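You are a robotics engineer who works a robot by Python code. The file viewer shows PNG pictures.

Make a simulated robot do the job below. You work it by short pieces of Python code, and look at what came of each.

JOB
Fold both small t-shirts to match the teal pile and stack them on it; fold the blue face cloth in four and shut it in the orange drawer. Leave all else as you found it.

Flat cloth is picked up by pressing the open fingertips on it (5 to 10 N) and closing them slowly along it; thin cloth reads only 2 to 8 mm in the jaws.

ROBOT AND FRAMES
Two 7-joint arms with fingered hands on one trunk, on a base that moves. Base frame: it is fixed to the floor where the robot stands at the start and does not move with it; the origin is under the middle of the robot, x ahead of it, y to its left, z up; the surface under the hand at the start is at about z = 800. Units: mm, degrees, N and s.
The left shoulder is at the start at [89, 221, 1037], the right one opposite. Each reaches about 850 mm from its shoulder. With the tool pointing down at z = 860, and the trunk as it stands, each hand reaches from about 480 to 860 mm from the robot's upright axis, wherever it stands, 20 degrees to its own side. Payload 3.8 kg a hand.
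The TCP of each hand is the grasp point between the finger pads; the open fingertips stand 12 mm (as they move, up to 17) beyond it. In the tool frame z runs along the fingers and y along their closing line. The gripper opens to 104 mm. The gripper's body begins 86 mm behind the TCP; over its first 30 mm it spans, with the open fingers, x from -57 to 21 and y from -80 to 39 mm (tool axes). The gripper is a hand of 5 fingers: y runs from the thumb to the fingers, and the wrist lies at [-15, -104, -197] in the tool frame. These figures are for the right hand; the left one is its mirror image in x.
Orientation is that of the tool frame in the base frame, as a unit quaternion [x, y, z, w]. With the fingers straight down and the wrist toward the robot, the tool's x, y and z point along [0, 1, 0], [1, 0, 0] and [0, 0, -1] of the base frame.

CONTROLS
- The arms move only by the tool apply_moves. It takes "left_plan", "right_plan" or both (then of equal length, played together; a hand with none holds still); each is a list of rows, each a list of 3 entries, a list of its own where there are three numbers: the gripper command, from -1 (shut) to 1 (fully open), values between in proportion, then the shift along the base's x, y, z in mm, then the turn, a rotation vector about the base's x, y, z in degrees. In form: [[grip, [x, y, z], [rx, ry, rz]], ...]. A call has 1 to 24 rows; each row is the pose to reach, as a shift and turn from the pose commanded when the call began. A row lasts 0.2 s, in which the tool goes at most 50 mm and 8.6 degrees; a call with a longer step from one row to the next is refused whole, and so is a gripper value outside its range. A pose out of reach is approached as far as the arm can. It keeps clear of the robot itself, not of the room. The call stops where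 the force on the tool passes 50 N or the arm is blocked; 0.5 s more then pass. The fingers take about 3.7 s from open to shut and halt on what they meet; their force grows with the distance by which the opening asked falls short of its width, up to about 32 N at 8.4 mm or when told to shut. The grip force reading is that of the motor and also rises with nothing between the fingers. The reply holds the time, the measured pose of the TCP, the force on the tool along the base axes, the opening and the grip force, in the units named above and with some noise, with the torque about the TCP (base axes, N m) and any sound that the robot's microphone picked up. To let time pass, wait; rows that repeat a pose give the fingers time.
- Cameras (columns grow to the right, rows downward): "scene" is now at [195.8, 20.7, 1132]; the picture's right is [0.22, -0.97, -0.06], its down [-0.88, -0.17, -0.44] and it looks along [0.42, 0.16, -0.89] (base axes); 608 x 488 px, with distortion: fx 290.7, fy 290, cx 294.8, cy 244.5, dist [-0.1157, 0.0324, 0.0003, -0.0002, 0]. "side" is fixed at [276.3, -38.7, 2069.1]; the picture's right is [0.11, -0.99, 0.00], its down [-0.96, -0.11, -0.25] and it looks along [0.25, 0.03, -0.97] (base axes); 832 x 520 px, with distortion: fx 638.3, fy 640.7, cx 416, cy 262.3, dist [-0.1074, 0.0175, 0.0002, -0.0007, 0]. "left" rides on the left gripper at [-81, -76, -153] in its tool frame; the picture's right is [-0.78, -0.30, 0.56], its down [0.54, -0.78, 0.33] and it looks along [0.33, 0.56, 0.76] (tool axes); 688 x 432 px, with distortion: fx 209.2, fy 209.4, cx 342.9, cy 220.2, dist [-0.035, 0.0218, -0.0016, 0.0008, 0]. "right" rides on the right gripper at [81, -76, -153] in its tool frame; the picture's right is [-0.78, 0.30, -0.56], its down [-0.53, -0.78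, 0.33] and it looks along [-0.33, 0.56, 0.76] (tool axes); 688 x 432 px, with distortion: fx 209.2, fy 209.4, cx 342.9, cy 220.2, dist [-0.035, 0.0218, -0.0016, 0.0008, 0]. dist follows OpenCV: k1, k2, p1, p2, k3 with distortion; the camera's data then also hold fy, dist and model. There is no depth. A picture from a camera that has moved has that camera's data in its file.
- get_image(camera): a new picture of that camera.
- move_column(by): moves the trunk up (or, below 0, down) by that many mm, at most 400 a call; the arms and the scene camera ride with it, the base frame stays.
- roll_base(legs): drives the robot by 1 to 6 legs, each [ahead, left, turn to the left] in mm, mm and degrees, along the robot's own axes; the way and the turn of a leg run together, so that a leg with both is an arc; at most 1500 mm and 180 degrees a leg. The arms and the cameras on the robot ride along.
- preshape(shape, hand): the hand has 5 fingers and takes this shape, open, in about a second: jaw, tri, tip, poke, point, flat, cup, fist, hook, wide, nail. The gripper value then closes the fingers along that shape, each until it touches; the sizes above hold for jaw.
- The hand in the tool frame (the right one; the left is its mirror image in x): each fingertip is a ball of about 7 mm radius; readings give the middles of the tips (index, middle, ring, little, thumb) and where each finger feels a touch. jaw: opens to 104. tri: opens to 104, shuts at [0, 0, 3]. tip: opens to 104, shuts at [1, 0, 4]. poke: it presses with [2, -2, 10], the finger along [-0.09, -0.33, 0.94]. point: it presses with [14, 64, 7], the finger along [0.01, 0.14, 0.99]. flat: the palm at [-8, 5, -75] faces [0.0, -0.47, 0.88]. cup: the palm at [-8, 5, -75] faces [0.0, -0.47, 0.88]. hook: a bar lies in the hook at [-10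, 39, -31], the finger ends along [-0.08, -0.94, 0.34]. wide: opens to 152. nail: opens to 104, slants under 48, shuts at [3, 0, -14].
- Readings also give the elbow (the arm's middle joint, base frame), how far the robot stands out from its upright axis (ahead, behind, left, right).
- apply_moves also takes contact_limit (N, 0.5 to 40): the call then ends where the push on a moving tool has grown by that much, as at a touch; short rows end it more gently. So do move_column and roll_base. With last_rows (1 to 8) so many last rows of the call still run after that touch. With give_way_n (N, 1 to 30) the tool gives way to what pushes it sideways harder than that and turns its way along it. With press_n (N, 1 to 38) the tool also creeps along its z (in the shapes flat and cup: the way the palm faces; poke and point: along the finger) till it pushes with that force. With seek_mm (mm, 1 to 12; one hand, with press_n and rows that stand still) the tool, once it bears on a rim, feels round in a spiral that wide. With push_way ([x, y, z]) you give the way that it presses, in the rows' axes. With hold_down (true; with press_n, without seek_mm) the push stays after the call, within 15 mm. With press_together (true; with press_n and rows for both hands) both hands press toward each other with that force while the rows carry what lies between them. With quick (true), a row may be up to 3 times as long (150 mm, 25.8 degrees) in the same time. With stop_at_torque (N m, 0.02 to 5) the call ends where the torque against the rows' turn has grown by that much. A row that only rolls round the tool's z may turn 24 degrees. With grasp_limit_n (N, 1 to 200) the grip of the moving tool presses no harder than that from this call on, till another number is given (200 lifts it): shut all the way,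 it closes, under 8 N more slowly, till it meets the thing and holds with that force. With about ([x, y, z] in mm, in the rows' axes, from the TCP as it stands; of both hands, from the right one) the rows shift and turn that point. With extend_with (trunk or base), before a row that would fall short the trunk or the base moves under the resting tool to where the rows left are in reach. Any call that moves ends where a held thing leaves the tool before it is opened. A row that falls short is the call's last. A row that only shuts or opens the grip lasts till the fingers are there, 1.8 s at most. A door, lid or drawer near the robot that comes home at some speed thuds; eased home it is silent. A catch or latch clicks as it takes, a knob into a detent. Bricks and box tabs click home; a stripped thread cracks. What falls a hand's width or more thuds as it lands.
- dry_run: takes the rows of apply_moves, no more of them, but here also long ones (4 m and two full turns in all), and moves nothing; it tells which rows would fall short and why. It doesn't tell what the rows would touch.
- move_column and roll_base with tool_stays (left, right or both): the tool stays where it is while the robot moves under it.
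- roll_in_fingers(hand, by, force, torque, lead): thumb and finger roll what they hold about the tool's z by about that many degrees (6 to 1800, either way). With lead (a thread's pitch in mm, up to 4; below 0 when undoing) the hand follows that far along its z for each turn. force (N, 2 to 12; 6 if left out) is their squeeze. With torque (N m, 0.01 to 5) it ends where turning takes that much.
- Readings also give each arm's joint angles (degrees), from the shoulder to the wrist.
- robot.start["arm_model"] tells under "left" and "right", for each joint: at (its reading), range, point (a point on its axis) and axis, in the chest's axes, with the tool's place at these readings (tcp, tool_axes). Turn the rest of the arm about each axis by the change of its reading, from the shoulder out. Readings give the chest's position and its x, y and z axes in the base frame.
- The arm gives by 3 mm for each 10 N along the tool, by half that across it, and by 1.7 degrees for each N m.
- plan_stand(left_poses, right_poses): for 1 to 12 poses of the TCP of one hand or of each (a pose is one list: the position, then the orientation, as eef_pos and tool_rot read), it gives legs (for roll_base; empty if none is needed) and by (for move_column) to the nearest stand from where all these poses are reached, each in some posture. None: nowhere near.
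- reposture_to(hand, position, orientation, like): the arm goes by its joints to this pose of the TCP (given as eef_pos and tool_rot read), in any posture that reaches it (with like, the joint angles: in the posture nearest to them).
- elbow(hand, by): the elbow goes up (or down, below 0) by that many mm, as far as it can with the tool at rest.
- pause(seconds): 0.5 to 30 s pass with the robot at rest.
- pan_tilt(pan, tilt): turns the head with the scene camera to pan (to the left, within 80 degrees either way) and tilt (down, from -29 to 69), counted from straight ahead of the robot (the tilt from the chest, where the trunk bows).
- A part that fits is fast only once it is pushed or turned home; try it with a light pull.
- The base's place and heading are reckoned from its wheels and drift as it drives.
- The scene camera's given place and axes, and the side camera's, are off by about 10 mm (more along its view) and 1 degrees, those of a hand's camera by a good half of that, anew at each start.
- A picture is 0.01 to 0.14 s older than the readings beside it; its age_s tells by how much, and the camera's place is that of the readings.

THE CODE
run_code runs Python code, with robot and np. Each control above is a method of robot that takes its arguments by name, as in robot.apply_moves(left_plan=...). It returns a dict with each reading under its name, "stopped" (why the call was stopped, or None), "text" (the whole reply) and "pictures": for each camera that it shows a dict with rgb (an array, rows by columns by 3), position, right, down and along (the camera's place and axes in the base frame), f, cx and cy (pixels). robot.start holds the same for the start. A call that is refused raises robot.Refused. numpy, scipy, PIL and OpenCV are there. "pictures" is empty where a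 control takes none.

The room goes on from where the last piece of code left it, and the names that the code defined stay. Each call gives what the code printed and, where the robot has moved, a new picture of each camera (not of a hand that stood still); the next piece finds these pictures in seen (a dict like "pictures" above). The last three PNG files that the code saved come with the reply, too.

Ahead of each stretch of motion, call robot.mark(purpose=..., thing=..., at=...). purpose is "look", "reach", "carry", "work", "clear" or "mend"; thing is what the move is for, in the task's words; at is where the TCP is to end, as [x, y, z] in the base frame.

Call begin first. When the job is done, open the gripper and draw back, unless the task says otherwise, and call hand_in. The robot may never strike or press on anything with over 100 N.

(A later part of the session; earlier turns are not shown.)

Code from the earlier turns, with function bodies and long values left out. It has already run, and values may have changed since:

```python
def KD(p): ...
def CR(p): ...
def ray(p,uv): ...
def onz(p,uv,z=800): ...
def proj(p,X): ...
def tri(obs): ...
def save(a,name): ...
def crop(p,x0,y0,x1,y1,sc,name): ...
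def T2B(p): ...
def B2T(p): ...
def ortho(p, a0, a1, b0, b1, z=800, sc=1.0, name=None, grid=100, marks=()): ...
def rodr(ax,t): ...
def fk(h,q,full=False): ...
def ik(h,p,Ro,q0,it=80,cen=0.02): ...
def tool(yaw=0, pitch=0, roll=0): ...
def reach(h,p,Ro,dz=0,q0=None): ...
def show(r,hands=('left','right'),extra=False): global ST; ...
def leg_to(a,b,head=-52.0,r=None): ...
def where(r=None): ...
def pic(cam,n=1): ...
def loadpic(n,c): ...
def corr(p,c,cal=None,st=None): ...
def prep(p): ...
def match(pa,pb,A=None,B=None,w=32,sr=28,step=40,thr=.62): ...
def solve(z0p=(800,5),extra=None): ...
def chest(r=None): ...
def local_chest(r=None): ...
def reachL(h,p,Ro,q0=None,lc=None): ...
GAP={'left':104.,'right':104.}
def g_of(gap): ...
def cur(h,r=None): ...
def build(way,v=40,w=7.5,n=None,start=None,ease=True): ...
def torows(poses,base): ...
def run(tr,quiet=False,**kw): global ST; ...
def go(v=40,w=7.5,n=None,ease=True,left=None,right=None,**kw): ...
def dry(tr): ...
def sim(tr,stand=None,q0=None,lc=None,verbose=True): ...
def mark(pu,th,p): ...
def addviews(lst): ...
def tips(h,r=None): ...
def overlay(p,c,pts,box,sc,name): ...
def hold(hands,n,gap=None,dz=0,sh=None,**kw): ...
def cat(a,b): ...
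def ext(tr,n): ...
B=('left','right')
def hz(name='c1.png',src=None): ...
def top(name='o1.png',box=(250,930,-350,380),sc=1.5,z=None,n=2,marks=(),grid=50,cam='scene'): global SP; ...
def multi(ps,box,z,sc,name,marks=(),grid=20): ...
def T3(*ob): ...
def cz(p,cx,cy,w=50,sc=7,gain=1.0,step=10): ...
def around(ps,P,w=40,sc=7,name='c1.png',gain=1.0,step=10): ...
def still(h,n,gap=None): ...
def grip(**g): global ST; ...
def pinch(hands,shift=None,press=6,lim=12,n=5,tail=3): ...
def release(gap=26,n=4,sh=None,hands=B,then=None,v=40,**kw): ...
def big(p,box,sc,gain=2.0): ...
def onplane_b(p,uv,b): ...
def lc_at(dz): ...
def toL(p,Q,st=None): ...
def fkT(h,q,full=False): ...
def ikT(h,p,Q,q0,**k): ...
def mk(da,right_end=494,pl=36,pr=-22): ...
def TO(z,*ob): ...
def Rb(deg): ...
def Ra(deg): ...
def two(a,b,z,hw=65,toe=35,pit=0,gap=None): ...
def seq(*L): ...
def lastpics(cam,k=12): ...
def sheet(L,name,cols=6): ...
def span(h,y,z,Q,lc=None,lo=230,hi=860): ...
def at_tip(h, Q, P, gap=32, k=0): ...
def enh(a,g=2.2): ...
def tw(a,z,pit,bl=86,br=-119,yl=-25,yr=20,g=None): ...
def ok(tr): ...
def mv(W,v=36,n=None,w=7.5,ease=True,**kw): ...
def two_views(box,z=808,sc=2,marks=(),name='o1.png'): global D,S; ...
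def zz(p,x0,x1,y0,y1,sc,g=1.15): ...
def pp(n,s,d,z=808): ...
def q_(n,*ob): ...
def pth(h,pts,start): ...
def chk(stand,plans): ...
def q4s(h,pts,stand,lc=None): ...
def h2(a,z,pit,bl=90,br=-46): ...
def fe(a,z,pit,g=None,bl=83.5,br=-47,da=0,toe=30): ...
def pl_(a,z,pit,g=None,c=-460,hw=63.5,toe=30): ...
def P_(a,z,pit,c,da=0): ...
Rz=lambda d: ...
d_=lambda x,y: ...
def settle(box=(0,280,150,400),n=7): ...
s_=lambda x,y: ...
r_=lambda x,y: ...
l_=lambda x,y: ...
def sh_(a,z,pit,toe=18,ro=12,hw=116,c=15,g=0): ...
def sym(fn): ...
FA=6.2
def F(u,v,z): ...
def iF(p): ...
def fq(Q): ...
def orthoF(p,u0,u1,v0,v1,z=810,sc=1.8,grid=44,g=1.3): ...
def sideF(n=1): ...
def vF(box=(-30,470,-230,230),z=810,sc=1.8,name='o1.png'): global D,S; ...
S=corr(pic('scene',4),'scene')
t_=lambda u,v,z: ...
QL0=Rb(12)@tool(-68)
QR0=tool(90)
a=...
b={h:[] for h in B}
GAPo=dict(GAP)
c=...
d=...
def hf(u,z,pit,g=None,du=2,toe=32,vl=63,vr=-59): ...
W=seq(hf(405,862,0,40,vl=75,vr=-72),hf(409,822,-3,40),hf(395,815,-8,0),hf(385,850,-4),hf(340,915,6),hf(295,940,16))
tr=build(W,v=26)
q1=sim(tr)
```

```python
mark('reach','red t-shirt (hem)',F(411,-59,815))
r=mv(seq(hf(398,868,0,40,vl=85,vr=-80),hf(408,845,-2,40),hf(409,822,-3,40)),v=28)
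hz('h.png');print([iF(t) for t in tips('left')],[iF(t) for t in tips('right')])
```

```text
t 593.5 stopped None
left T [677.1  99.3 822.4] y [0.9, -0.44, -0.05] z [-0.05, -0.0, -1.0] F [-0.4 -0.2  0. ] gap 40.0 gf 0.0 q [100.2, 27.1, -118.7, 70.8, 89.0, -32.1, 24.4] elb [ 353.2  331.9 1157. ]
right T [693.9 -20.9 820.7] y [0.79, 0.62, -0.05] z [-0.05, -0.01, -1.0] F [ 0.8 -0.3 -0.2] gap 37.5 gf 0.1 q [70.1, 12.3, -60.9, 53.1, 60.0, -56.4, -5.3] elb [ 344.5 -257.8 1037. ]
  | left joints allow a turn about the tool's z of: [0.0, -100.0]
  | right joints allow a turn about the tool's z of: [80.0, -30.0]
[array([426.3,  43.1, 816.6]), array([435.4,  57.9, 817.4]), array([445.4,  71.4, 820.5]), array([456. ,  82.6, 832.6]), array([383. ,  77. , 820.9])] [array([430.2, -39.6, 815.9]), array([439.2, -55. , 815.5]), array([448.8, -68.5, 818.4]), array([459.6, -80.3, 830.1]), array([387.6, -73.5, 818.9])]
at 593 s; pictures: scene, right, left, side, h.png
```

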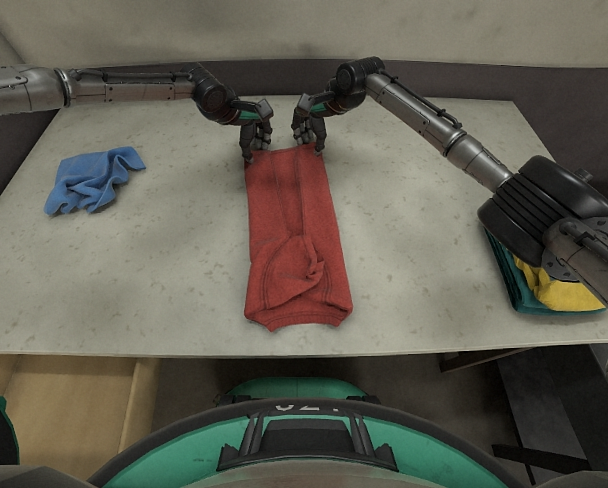

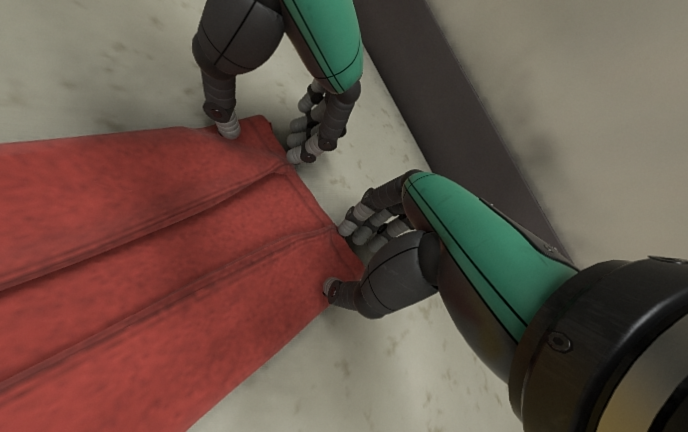

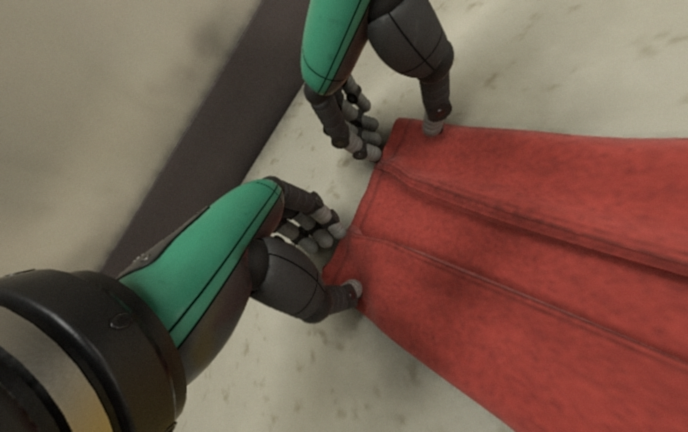

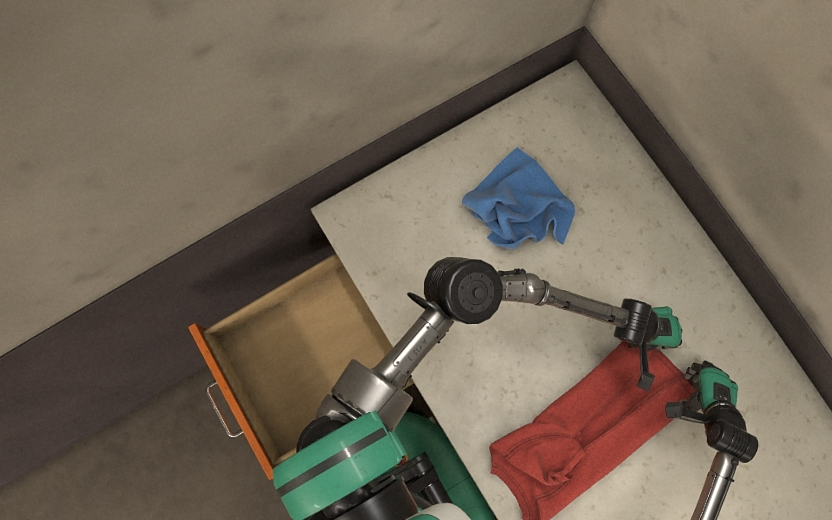

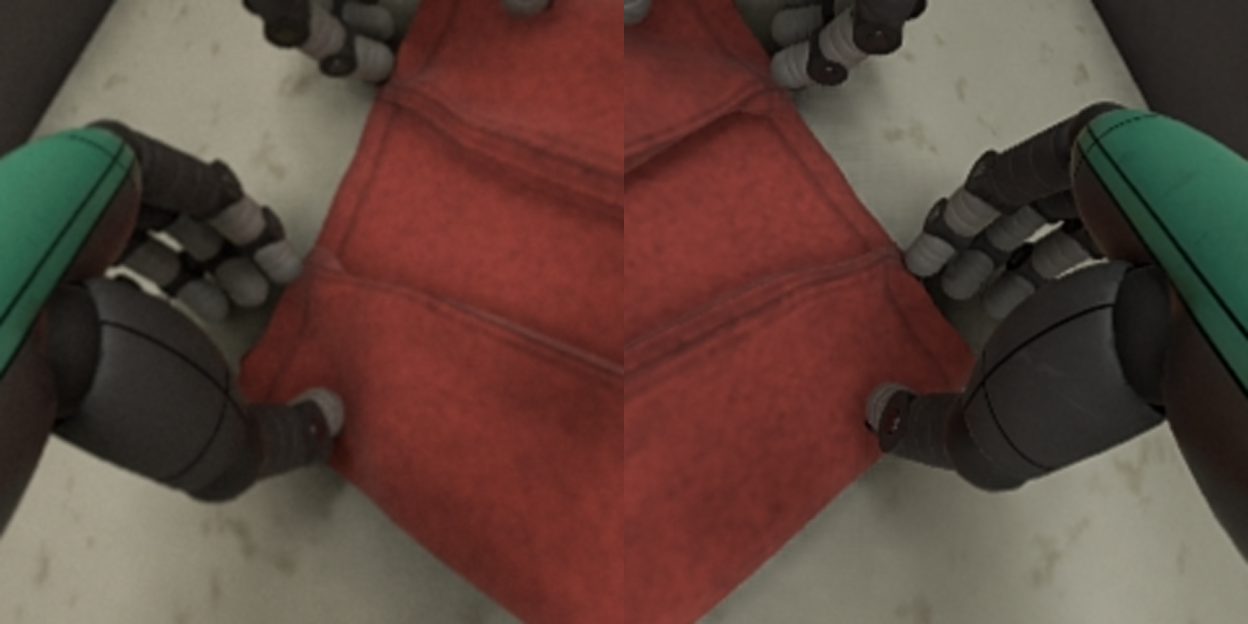

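```python
mark('work','red t-shirt (hem)',F(80,-59,856))
r=mv(seq(hf(410,816,-5,40)),n=2,ease=False,quiet=True)
r=run(hold(B,3),press_n=5,quiet=True);print([iF(cur(h)[0]) for h in B])
W={h:[(cur(h)[0]+Rz(FA)@[-13,-s*3,0],fq(Rb(-12)@tool(-s*32)),0)] for h,s in(('left',1),('right',-1))}
r=run(ext(build(W,n=7,ease=False),3),press_n=5,grasp_limit_n=16);print([iF(cur(h)[0]) for h in B])
if not r['stopped']:
    r=mv(seq(hf(392,840,-8,0,vl=61,vr=-57)),n=5)
    hz('h.png')
```

```text
[array([408.3,  62.2, 817.2]), array([411.3, -58.3, 813.1])]
t 598.0 stopped None
left T [665.2  96.6 816.5] y [0.88, -0.44, -0.18] z [-0.21, -0.02, -0.98] F [0.6 0.3 4.9] gap 5.9 gf 16.1 q [96.1, 24.7, -112.7, 62.9, 100.7, -41.6, 12.4] elb [ 357.7  319.6 1140.1]
right T [680.5 -17.8 812.3] y [0.77, 0.62, -0.18] z [-0.21, -0.02, -0.98] F [2.  1.3 4.5] gap 12.0 gf 16.3 q [73.1, 5.8, -59.4, 40.4, 64.9, -63.0, -10.6] elb [ 352.5 -224.7 1051.2]
  | left_mean force: [0.78, -0.59, 5.54]
  | right_mean force: [1.96, -1.25, 5.1]
  | right_touch: [-, [-14.3, 9.9, 10.0], -, -, -]
  | left joints allow a turn about the tool's z of: [40.0, -90.0]
  | right joints allow a turn about the tool's z of: [70.0, -10.0]
[array([395.1,  60.8, 816.5]), array([397.9, -54.6, 812.3])]
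t 599.5 stopped None
left T [659.8  95.8 837.4] y [0.89, -0.44, -0.12] z [-0.14, -0.01, -0.99] F [-0.6 -0.4 -0.2] gap 4.5 gf 15.7 q [100.5, 28.5, -115.1, 72.1, 93.9, -38.7, 20.7] elb [ 350.4  338.  1160.1]
right T [676.6 -21.9 836.5] y [0.78, 0.62, -0.12] z [-0.15, -0.02, -0.99] F [ 0.3  0.3 -0.6] gap 11.2 gf 15.8 q [71.3, 12.5, -59.5, 54.5, 61.8, -63.6, -4.1] elb [ 346.6 -258.  1043. ]
  | left joints allow a turn about the tool's z of: [50.0, -100.0]
  | right joints allow a turn about the tool's z of: [80.0, -30.0]
at 600 s; pictures: scene, right, left, side, h.png
```

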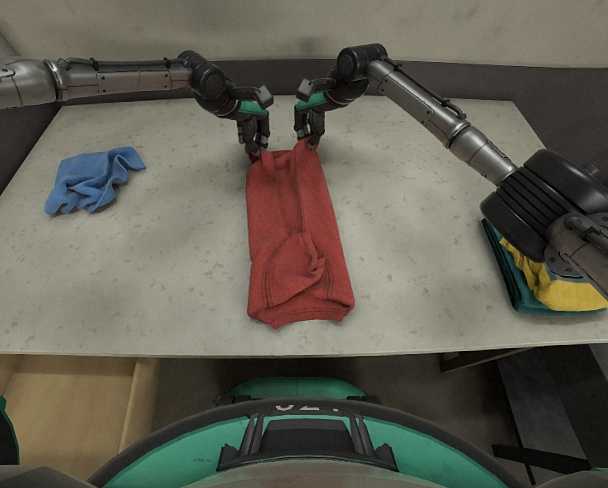

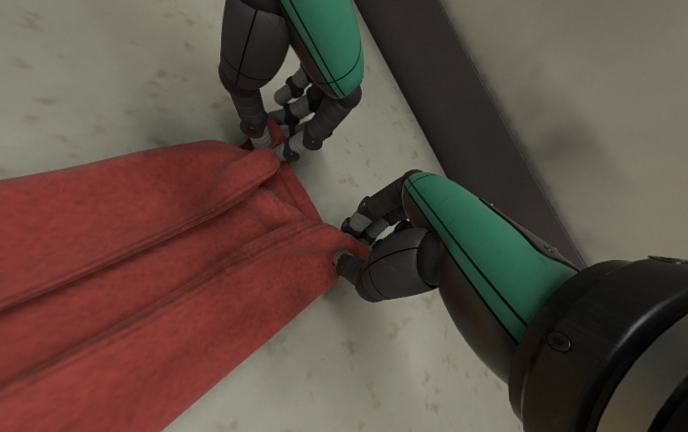

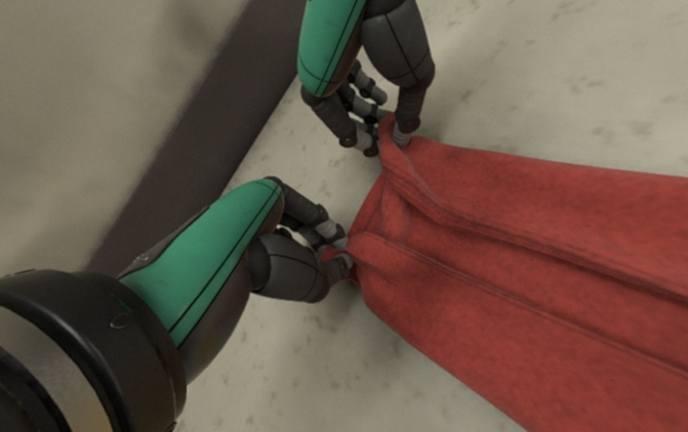

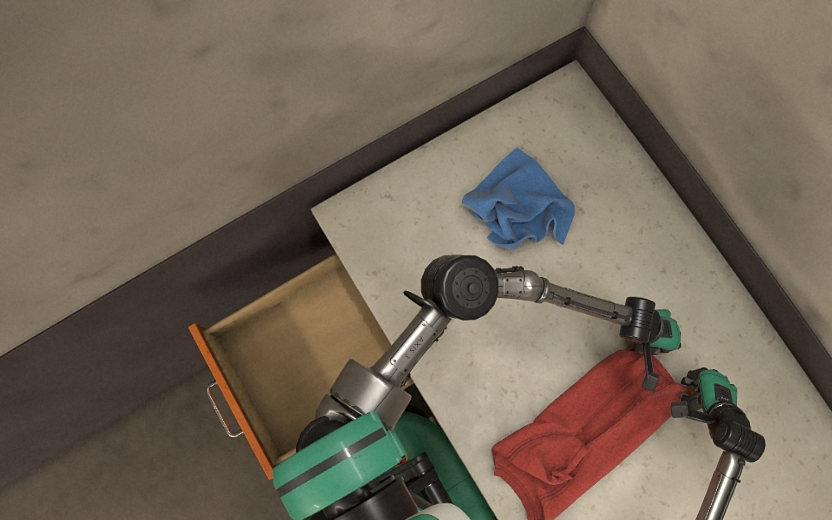

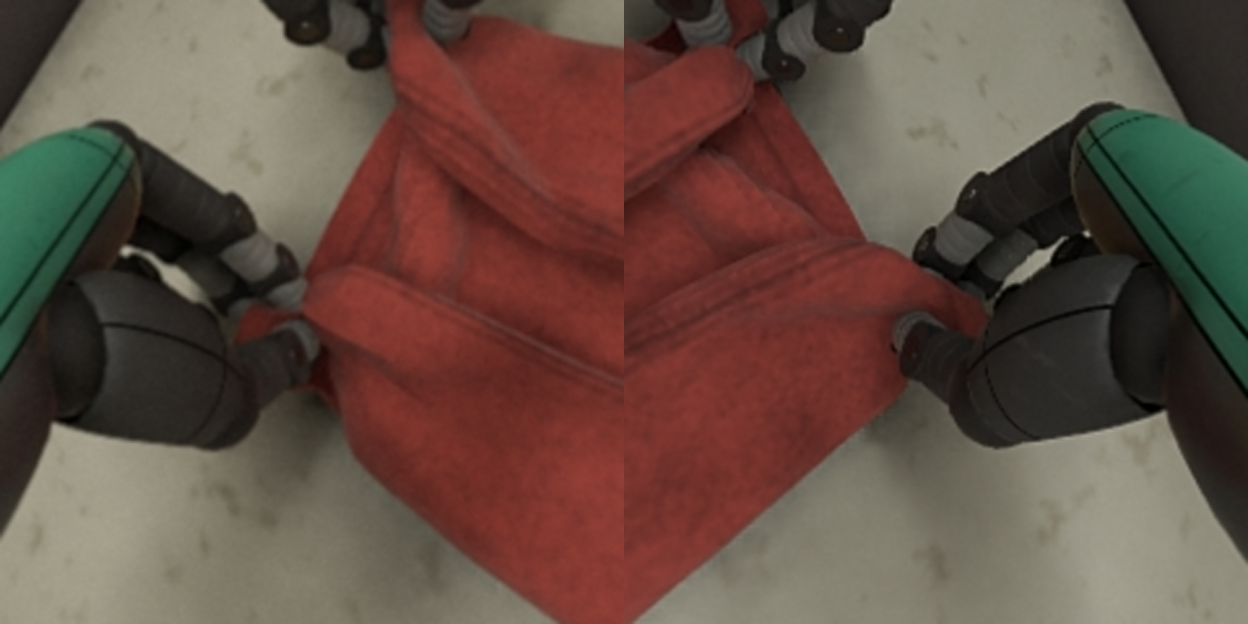

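```python
r=mv(seq(hf(368,880,0,0,vl=63,vr=-59),hf(322,922,14,0,vl=64,vr=-60)),v=22)
vF(box=(-30,470,-160,160),z=814,sc=2);hz('h.png')
```

```text
t 601.4 stopped None
left T [590.9  92.1 920.9] y [0.87, -0.44, 0.21] z [0.24, 0.03, -0.97] F [-0.8 -0.1 -1.1] gap 4.5 gf 16.2 q [114.2, 45.1, -120.0, 113.5, 41.7, -43.5, 67.4] elb [ 299.5  411.  1209.2]
right T [608.6 -30.8 922.1] y [0.76, 0.61, 0.21] z [0.24, 0.03, -0.97] F [-0.3  0.7  0. ] gap 10.9 gf 15.9 q [62.4, 35.3, -59.1, 104.1, 40.9, -60.2, 20.5] elb [ 294.4 -368.5 1026.1]
  | left joints allow a turn about the tool's z of: [20.0, -130.0]
  | right joints allow a turn about the tool's z of: [90.0, -170.0]
at 601 s; pictures: scene, right, left, side, o1.png, h.png
```

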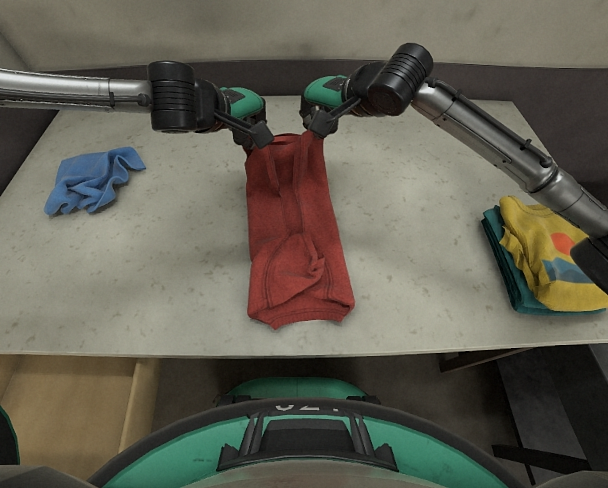

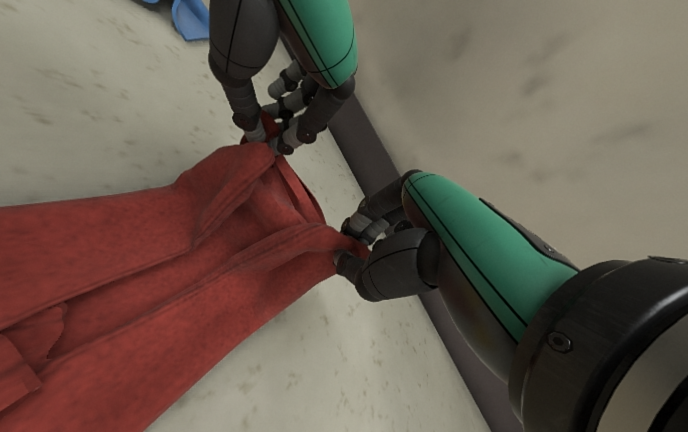

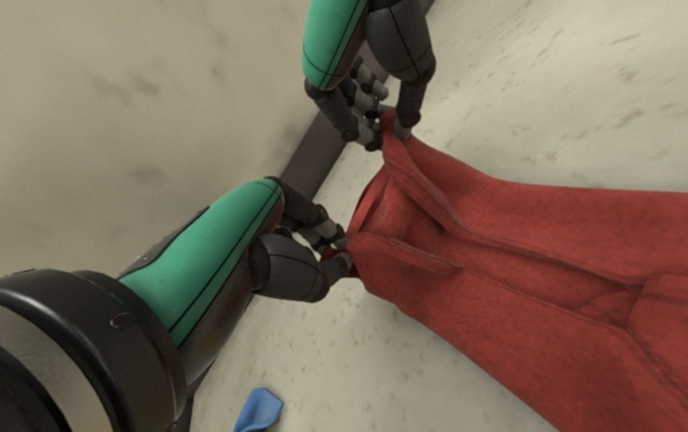

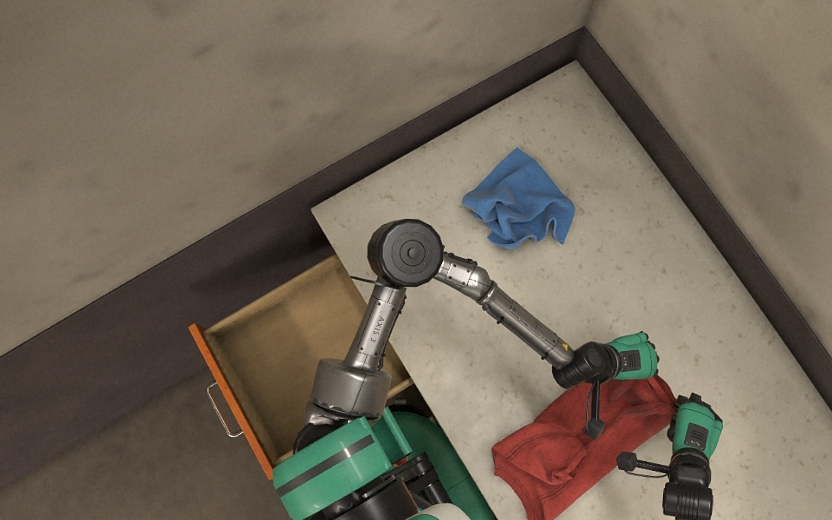

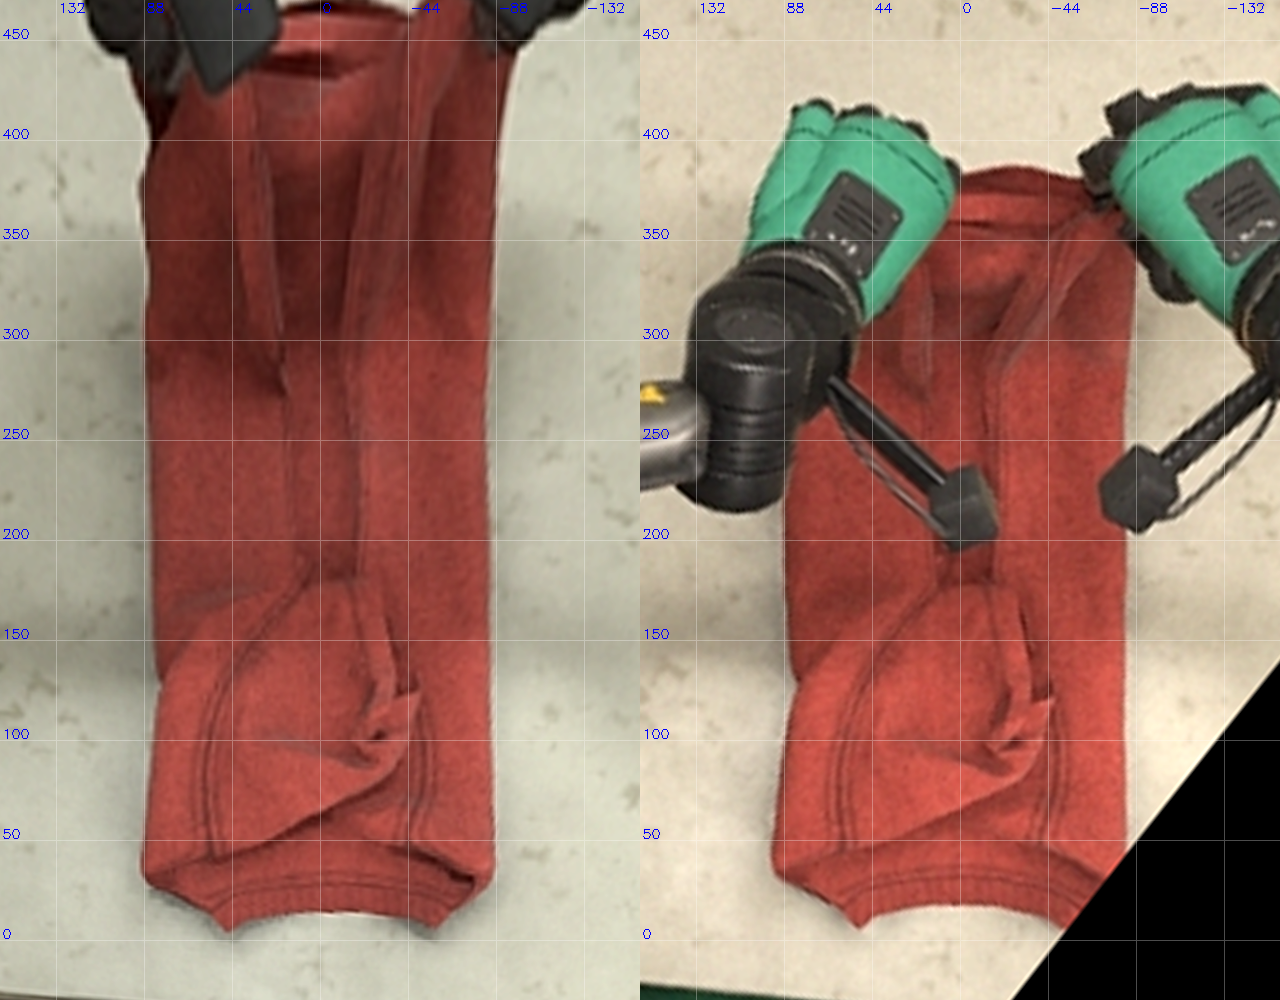

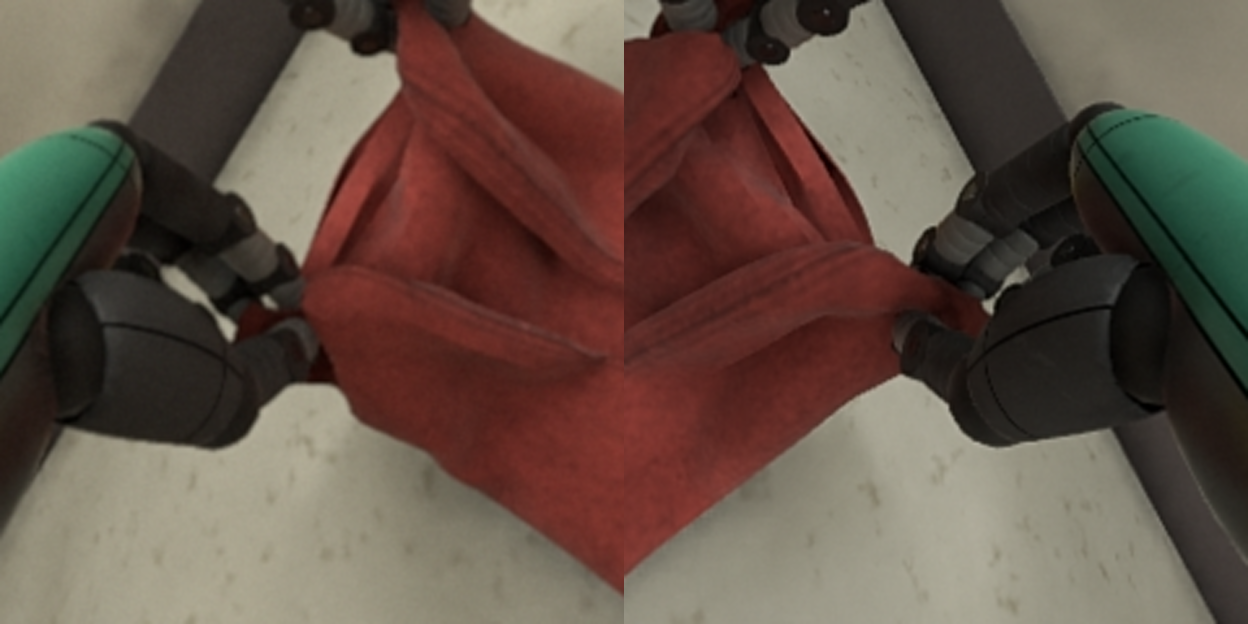

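```python
r=robot.roll_base(legs=[[-164,-21,0]]);show(r);print(where(),[iF(cur(h)[0]) for h in B])
if not r['stopped']:
    r=mv(seq(hf(128,900,30,0,vl=60,vr=-63),hf(100,868,42,0,vl=59,vr=-63)),v=20)
    vF(box=(-30,300,-160,160),z=818,sc=2.4)
```

```text
t 603.6 stopped None
left T [424.7  72.2 920.8] y [0.88, -0.44, 0.2] z [0.24, 0.03, -0.97] F [-0.6 -0.  -0.7] gap 4.5 gf 16.3 q [114.3, 45.1, -120.0, 113.5, 41.9, -43.5, 67.3] elb [ 132.8  391.2 1209. ]
right T [442.5 -50.5 922.1] y [0.76, 0.61, 0.2] z [0.24, 0.02, -0.97] F [0. 1. 0.] gap 10.9 gf 16.5 q [62.4, 35.3, -59.0, 104.2, 41.0, -60.4, 20.5] elb [ 129.  -389.  1026.1]
[-135.4  -19.5   -0.1] [array([153.4,  62.5, 920.8]), array([157.8, -61.4, 922.1])]
t 605.7 stopped None
left T [369.8  63.  868.8] y [0.68, -0.46, 0.57] z [0.67, 0.07, -0.74] F [-0.7  0.2 -1. ] gap 4.5 gf 15.7 q [92.3, 45.7, -123.7, 125.6, -20.5, -70.0, 92.8] elb [ 132.6  393.9 1123.1]
right T [386.3 -58.1 868.7] y [0.57, 0.59, 0.57] z [0.67, 0.07, -0.74] F [-0.8  1.   0.2] gap 10.6 gf 15.9 q [32.1, 43.4, -56.7, 120.0, -17.0, -39.7, 42.7] elb [  23.5 -423.2  957. ]
  | left joints allow a turn about the tool's z of: [70.0, -130.0]
  | right joints allow a turn about the tool's z of: [100.0, -280.0]
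at 608 s; pictures: scene, right, left, side, o1.png
```

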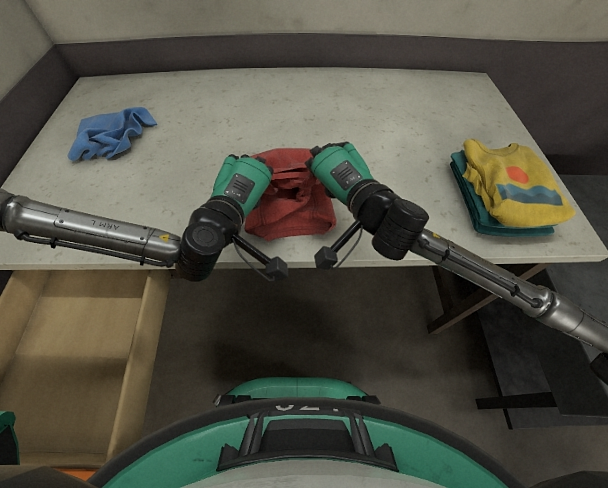

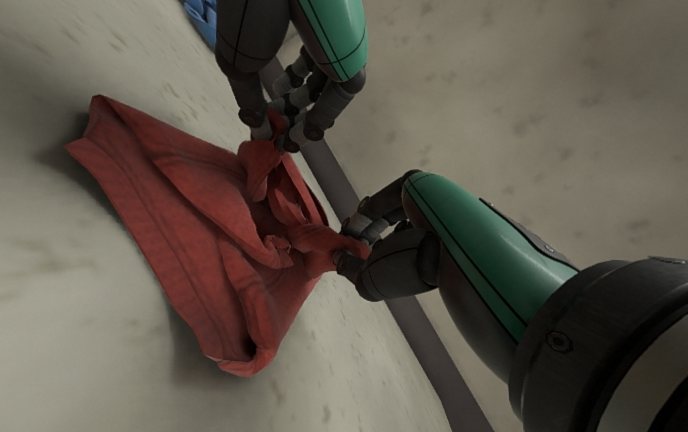

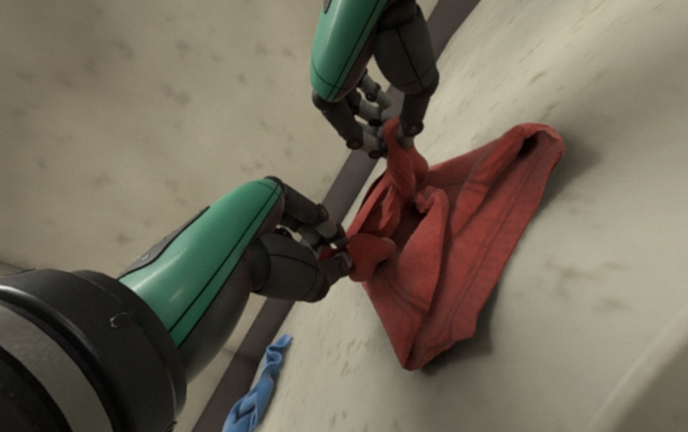

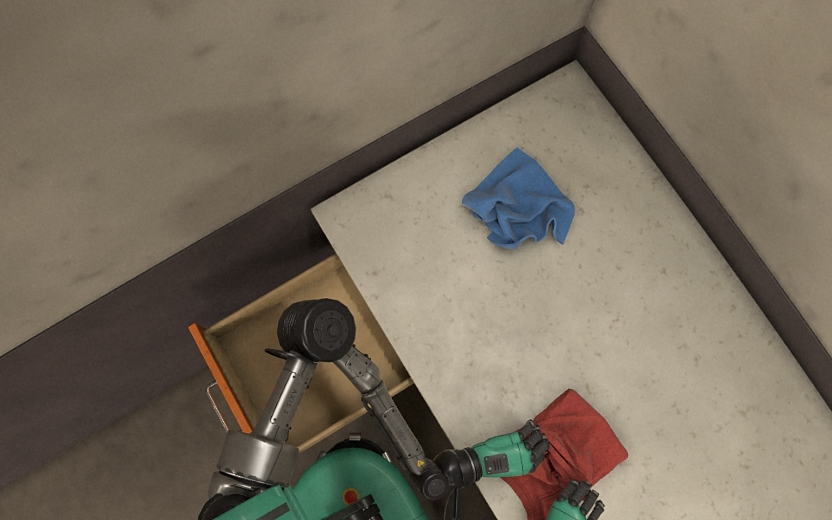

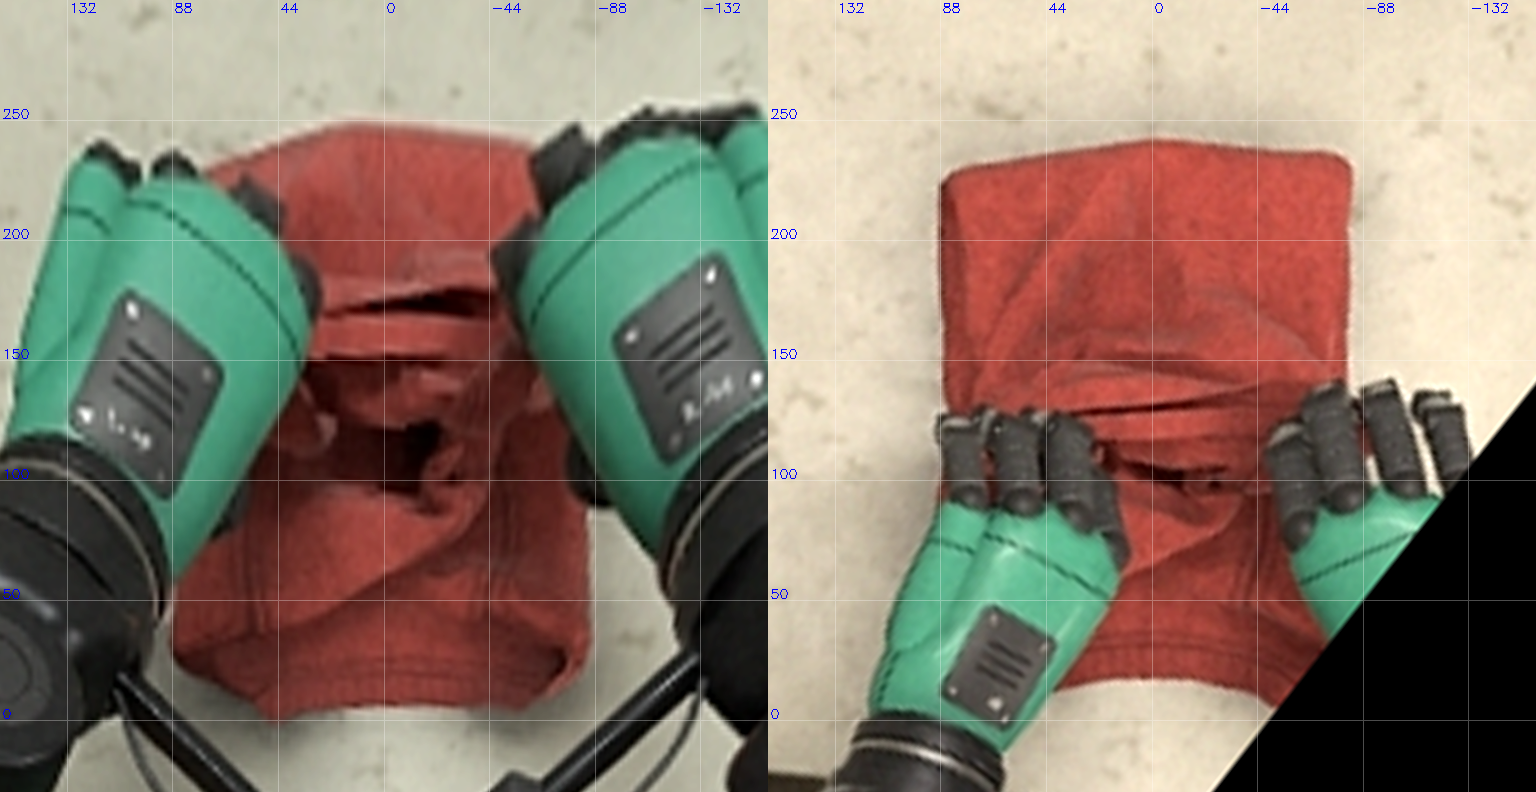

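```python
def h3(u,z,pit,g,vl=60,vr=-64,toe=32): return hf(u,z,pit,g,du=-2,vl=vl,vr=vr,toe=toe)
a=build(seq(h3(86,858,44,0),h3(76,853,44,0)),n=4,ease=False)
b={h:[(h3(76-2*(i+1),853+.8*(i+1),44-2*(i+1),0)[h][0],h3(0,0,44-2*(i+1),0)[h][1],7.5*(i+1)) for i in range(4)] for h in B}
GAPo=dict(GAP);GAP.update(left=30,right=30)
c=build(seq(h3(52,853,18,42),h3(20,847,-6,50),h3(-14,843,-14,52)),v=14,w=7,start={h:b[h][-1][:2] for h in B})
GAP.update(left=52,right=52)
d=build(seq(h3(-16,880,-14,50,vl=75,vr=-80),h3(150,915,-10,46,vl=150,vr=-155,toe=40)),v=36,start={h:c[h][-1][:2] for h in B});GAP.update(GAPo)
tr=cat(cat(a,b),cat(c,d));sim(tr);print(len(tr['left']))
if ok(tr):
    mark('work','red t-shirt (hem)',F(-12,-64,843));r=run(cat(cat(a,b),c))
    if not r['stopped']:
        mark('clear','red t-shirt',F(150,-155,915));r=run(d)
    vF(box=(-30,300,-160,160),z=822,sc=2.4)
```

```text
left bad [] of 26 elbow min 963 margin 14 q [ 73.  53. -64.  96.  79. -67.   7.]
right bad [] of 26 elbow min 948 margin 18 q [ 76.  40. -65.  83.  82. -70.  -7.]
26
t 615.2 stopped None
left T [260.6  51.6 842.6] y [0.87, -0.44, -0.21] z [-0.24, -0.02, -0.97] F [-0.3 -0.5 -0.1] gap 51.0 gf 0.2 q [107.0, 48.7, -119.5, 125.6, 61.7, -48.6, 64.0] elb [ 125.6  404.4 1179.1]
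right T [269.5 -72.3 842.4] y [0.76, 0.61, -0.2] z [-0.24, -0.03, -0.97] F [ 0.7 -0.1 -0.5] gap 50.7 gf 0.0 q [50.0, 43.3, -58.0, 120.2, 54.2, -76.5, 28.1] elb [  80.4 -421.9 1000. ]
  | left joints allow a turn about the tool's z of: [210.0, -130.0]
  | right joints allow a turn about the tool's z of: [140.0, -190.0]
t 617.3 stopped None
left T [413.8 159.  915.1] y [0.82, -0.56, -0.13] z [-0.17, -0.02, -0.98] F [-0.9 -1.  -0.3] gap 46.5 gf 0.1 q [109.7, 53.5, -111.5, 96.1, 99.0, -47.9, 7.3] elb [ 107.9  420.8 1189. ]
right T [ 443.5 -143.9  915.9] y [0.67, 0.73, -0.14] z [-0.18, -0.02, -0.98] F [ 0.1  0.1 -0.3] gap 46.2 gf 0.0 q [67.2, 34.7, -50.3, 82.2, 73.5, -78.2, -9.2] elb [ 141.7 -387.3 1047.1]
  | left joints allow a turn about the tool's z of: [100.0, -170.0]
  | right joints allow a turn about the tool's z of: [150.0, -60.0]
at 617 s; pictures: scene, right, left, side, o1.png
```

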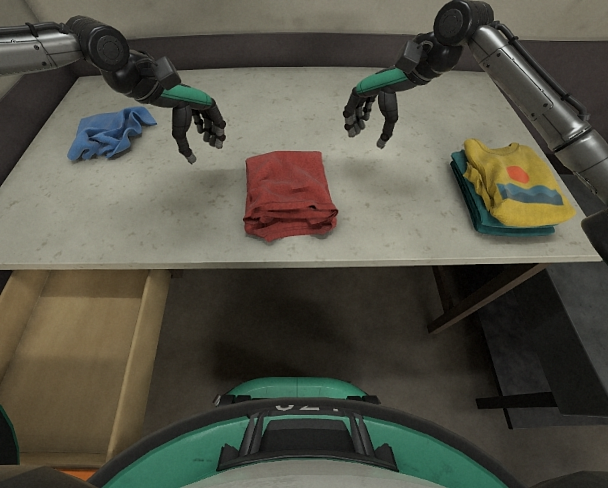

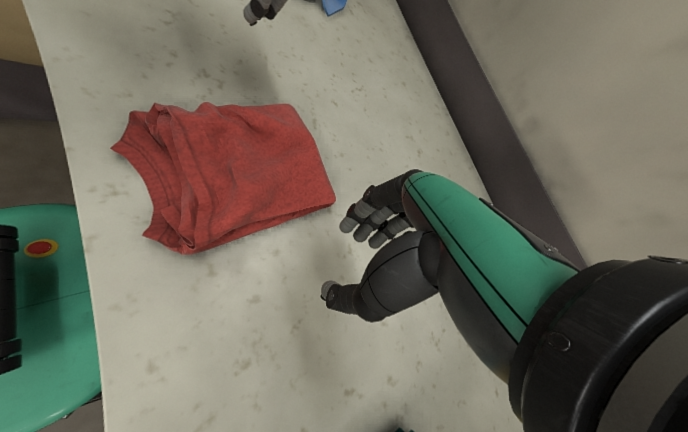

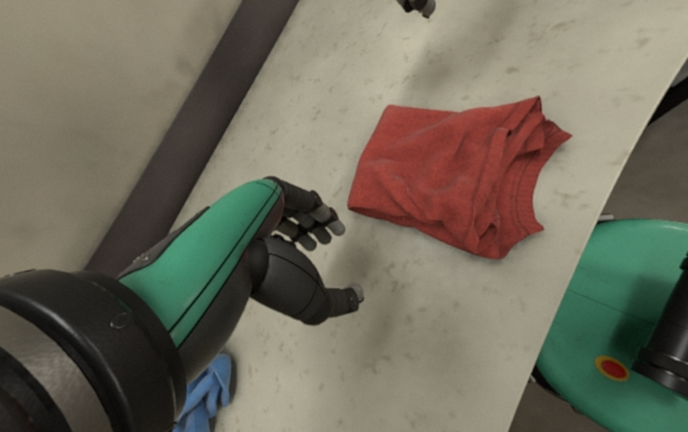

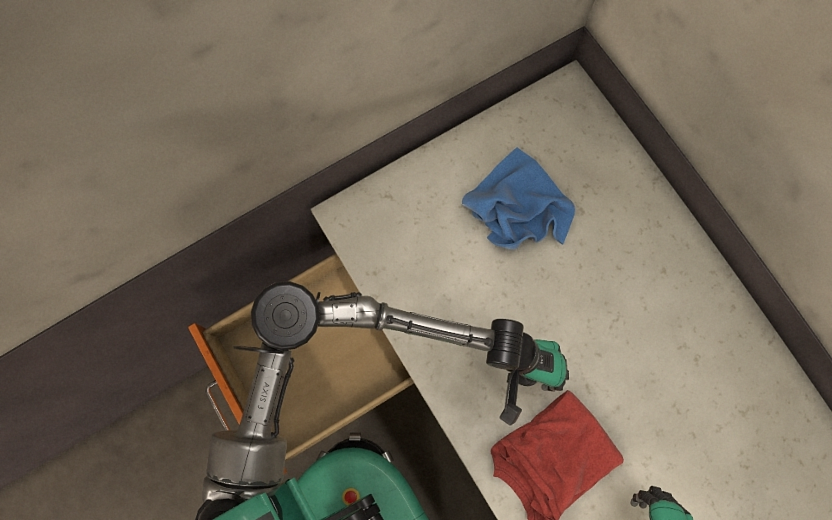

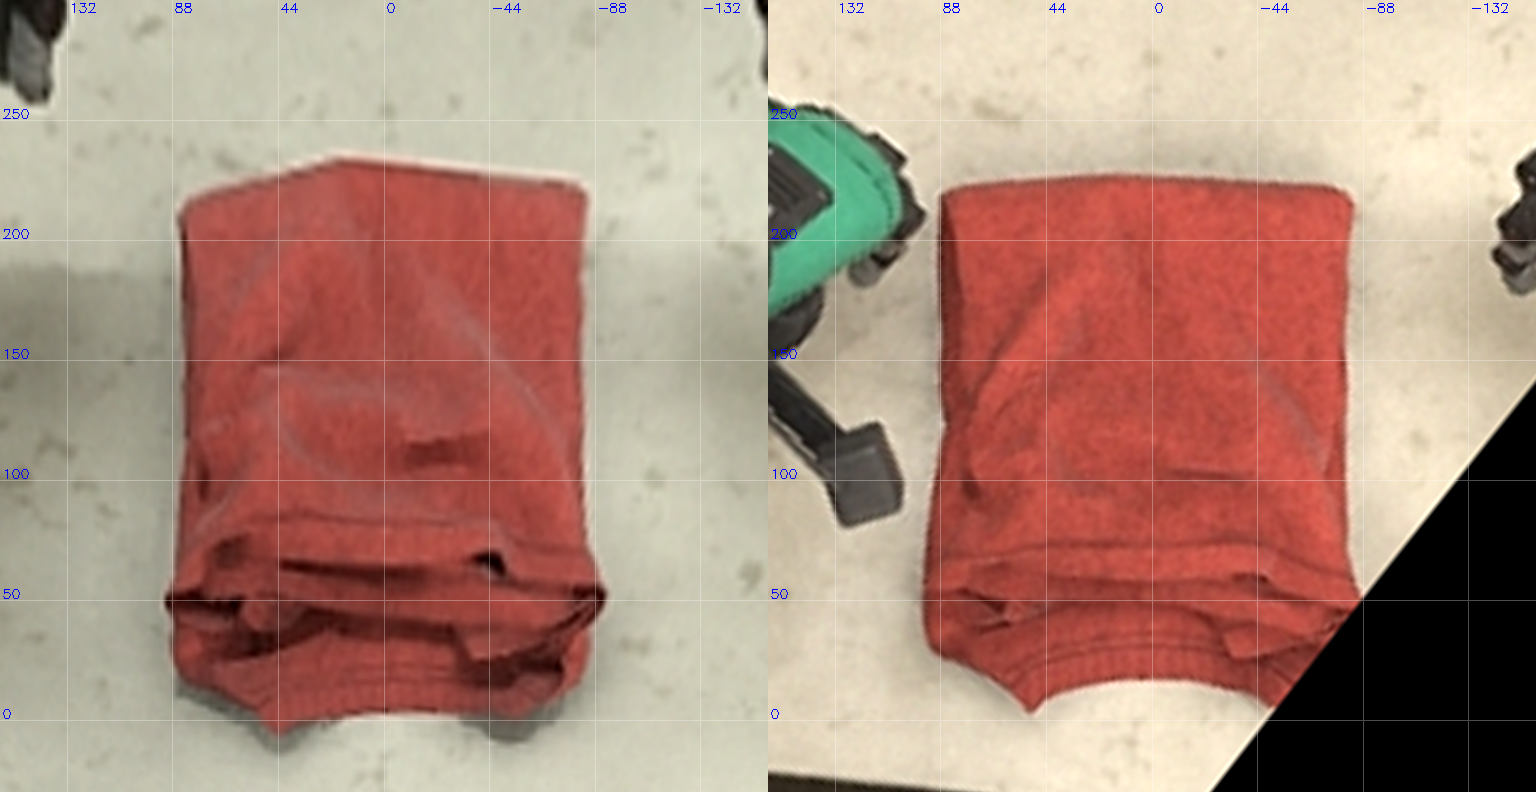

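```python
Lp=corr(pic('left',2),'left');Rp=corr(pic('right',2),'right')
for n,ob in dict(L=((Lp,(349,207)),(Rp,(291,106)),(S,(246.5,161))),R=((Lp,(388,106)),(Rp,(335,203)),(S,(321.5,153)))).items():
    X,e=T3(*ob);print(n,iF(X),e)
def fr(u,z,pit,g=None,vl=63,vr=-61,du=1.5,toe=30): return hf(u,z,pit,g,du=du,toe=toe,vl=vl,vr=vr)
a=build(seq(fr(209,872,-16,45,76,-74),fr(210,825,-14,44)),v=30)
GAPo=dict(GAP)
b=build(seq(fr(195,820,-22),fr(190,900,-20),fr(140,1060,10)),start={h:a[h][-1][:2] for h in B});sim(cat(a,b))
if ok(cat(a,b)):
    mark('reach','red t-shirt (folded)',F(212,-61,821));r=run(a);print([iF(t) for t in tips('left')],[iF(t) for t in tips('right')]);hz('h.png')
```

```text
L [216.9  82.8 817.4] [2.5, 1.7, 3.4]
R [218.7 -86.3 822.7] [4.3, 1.8, 2.6]
left bad [] of 16 elbow min 1059 margin 30 q [ 93.  48. -71. 114.  60. -74.  41.]
right bad [] of 16 elbow min 1059 margin 32 q [ 90.  38. -68. 105.  63. -70.  27.]
t 619.2 stopped None
left T [479.3  79.1 824.7] y [0.89, -0.41, -0.21] z [-0.24, -0.03, -0.97] F [-0.5 -0.8  0. ] gap 45.1 gf 0.0 q [98.1, 27.9, -113.4, 69.3, 98.2, -43.2, 18.9] elb [ 184.4  314.  1151. ]
right T [495.7 -44.4 824. ] y [0.78, 0.59, -0.21] z [-0.24, -0.03, -0.97] F [ 0.7 -0.1 -0.5] gap 44.8 gf 0.2 q [70.6, 10.7, -58.4, 51.7, 61.3, -67.7, -2.5] elb [ 180.1 -269.  1041.1]
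  | left joints allow a turn about the tool's z of: [50.0, -90.0]
  | right joints allow a turn about the tool's z of: [80.0, -20.0]
[array([228.7,  43.1, 815.7]), array([237.9,  58.2, 813.5]), array([247.1,  72.3, 814. ]), array([258.3,  83.9, 824.7]), array([182.6,  78.6, 828.4])] [array([232.8, -41.9, 814.8]), array([239.8, -56.4, 813. ]), array([250.2, -70.6, 813.7]), array([261.2, -82.9, 824.1]), array([185.6, -76.3, 826.3])]
at 619 s; pictures: scene, right, left, side, h.png
```

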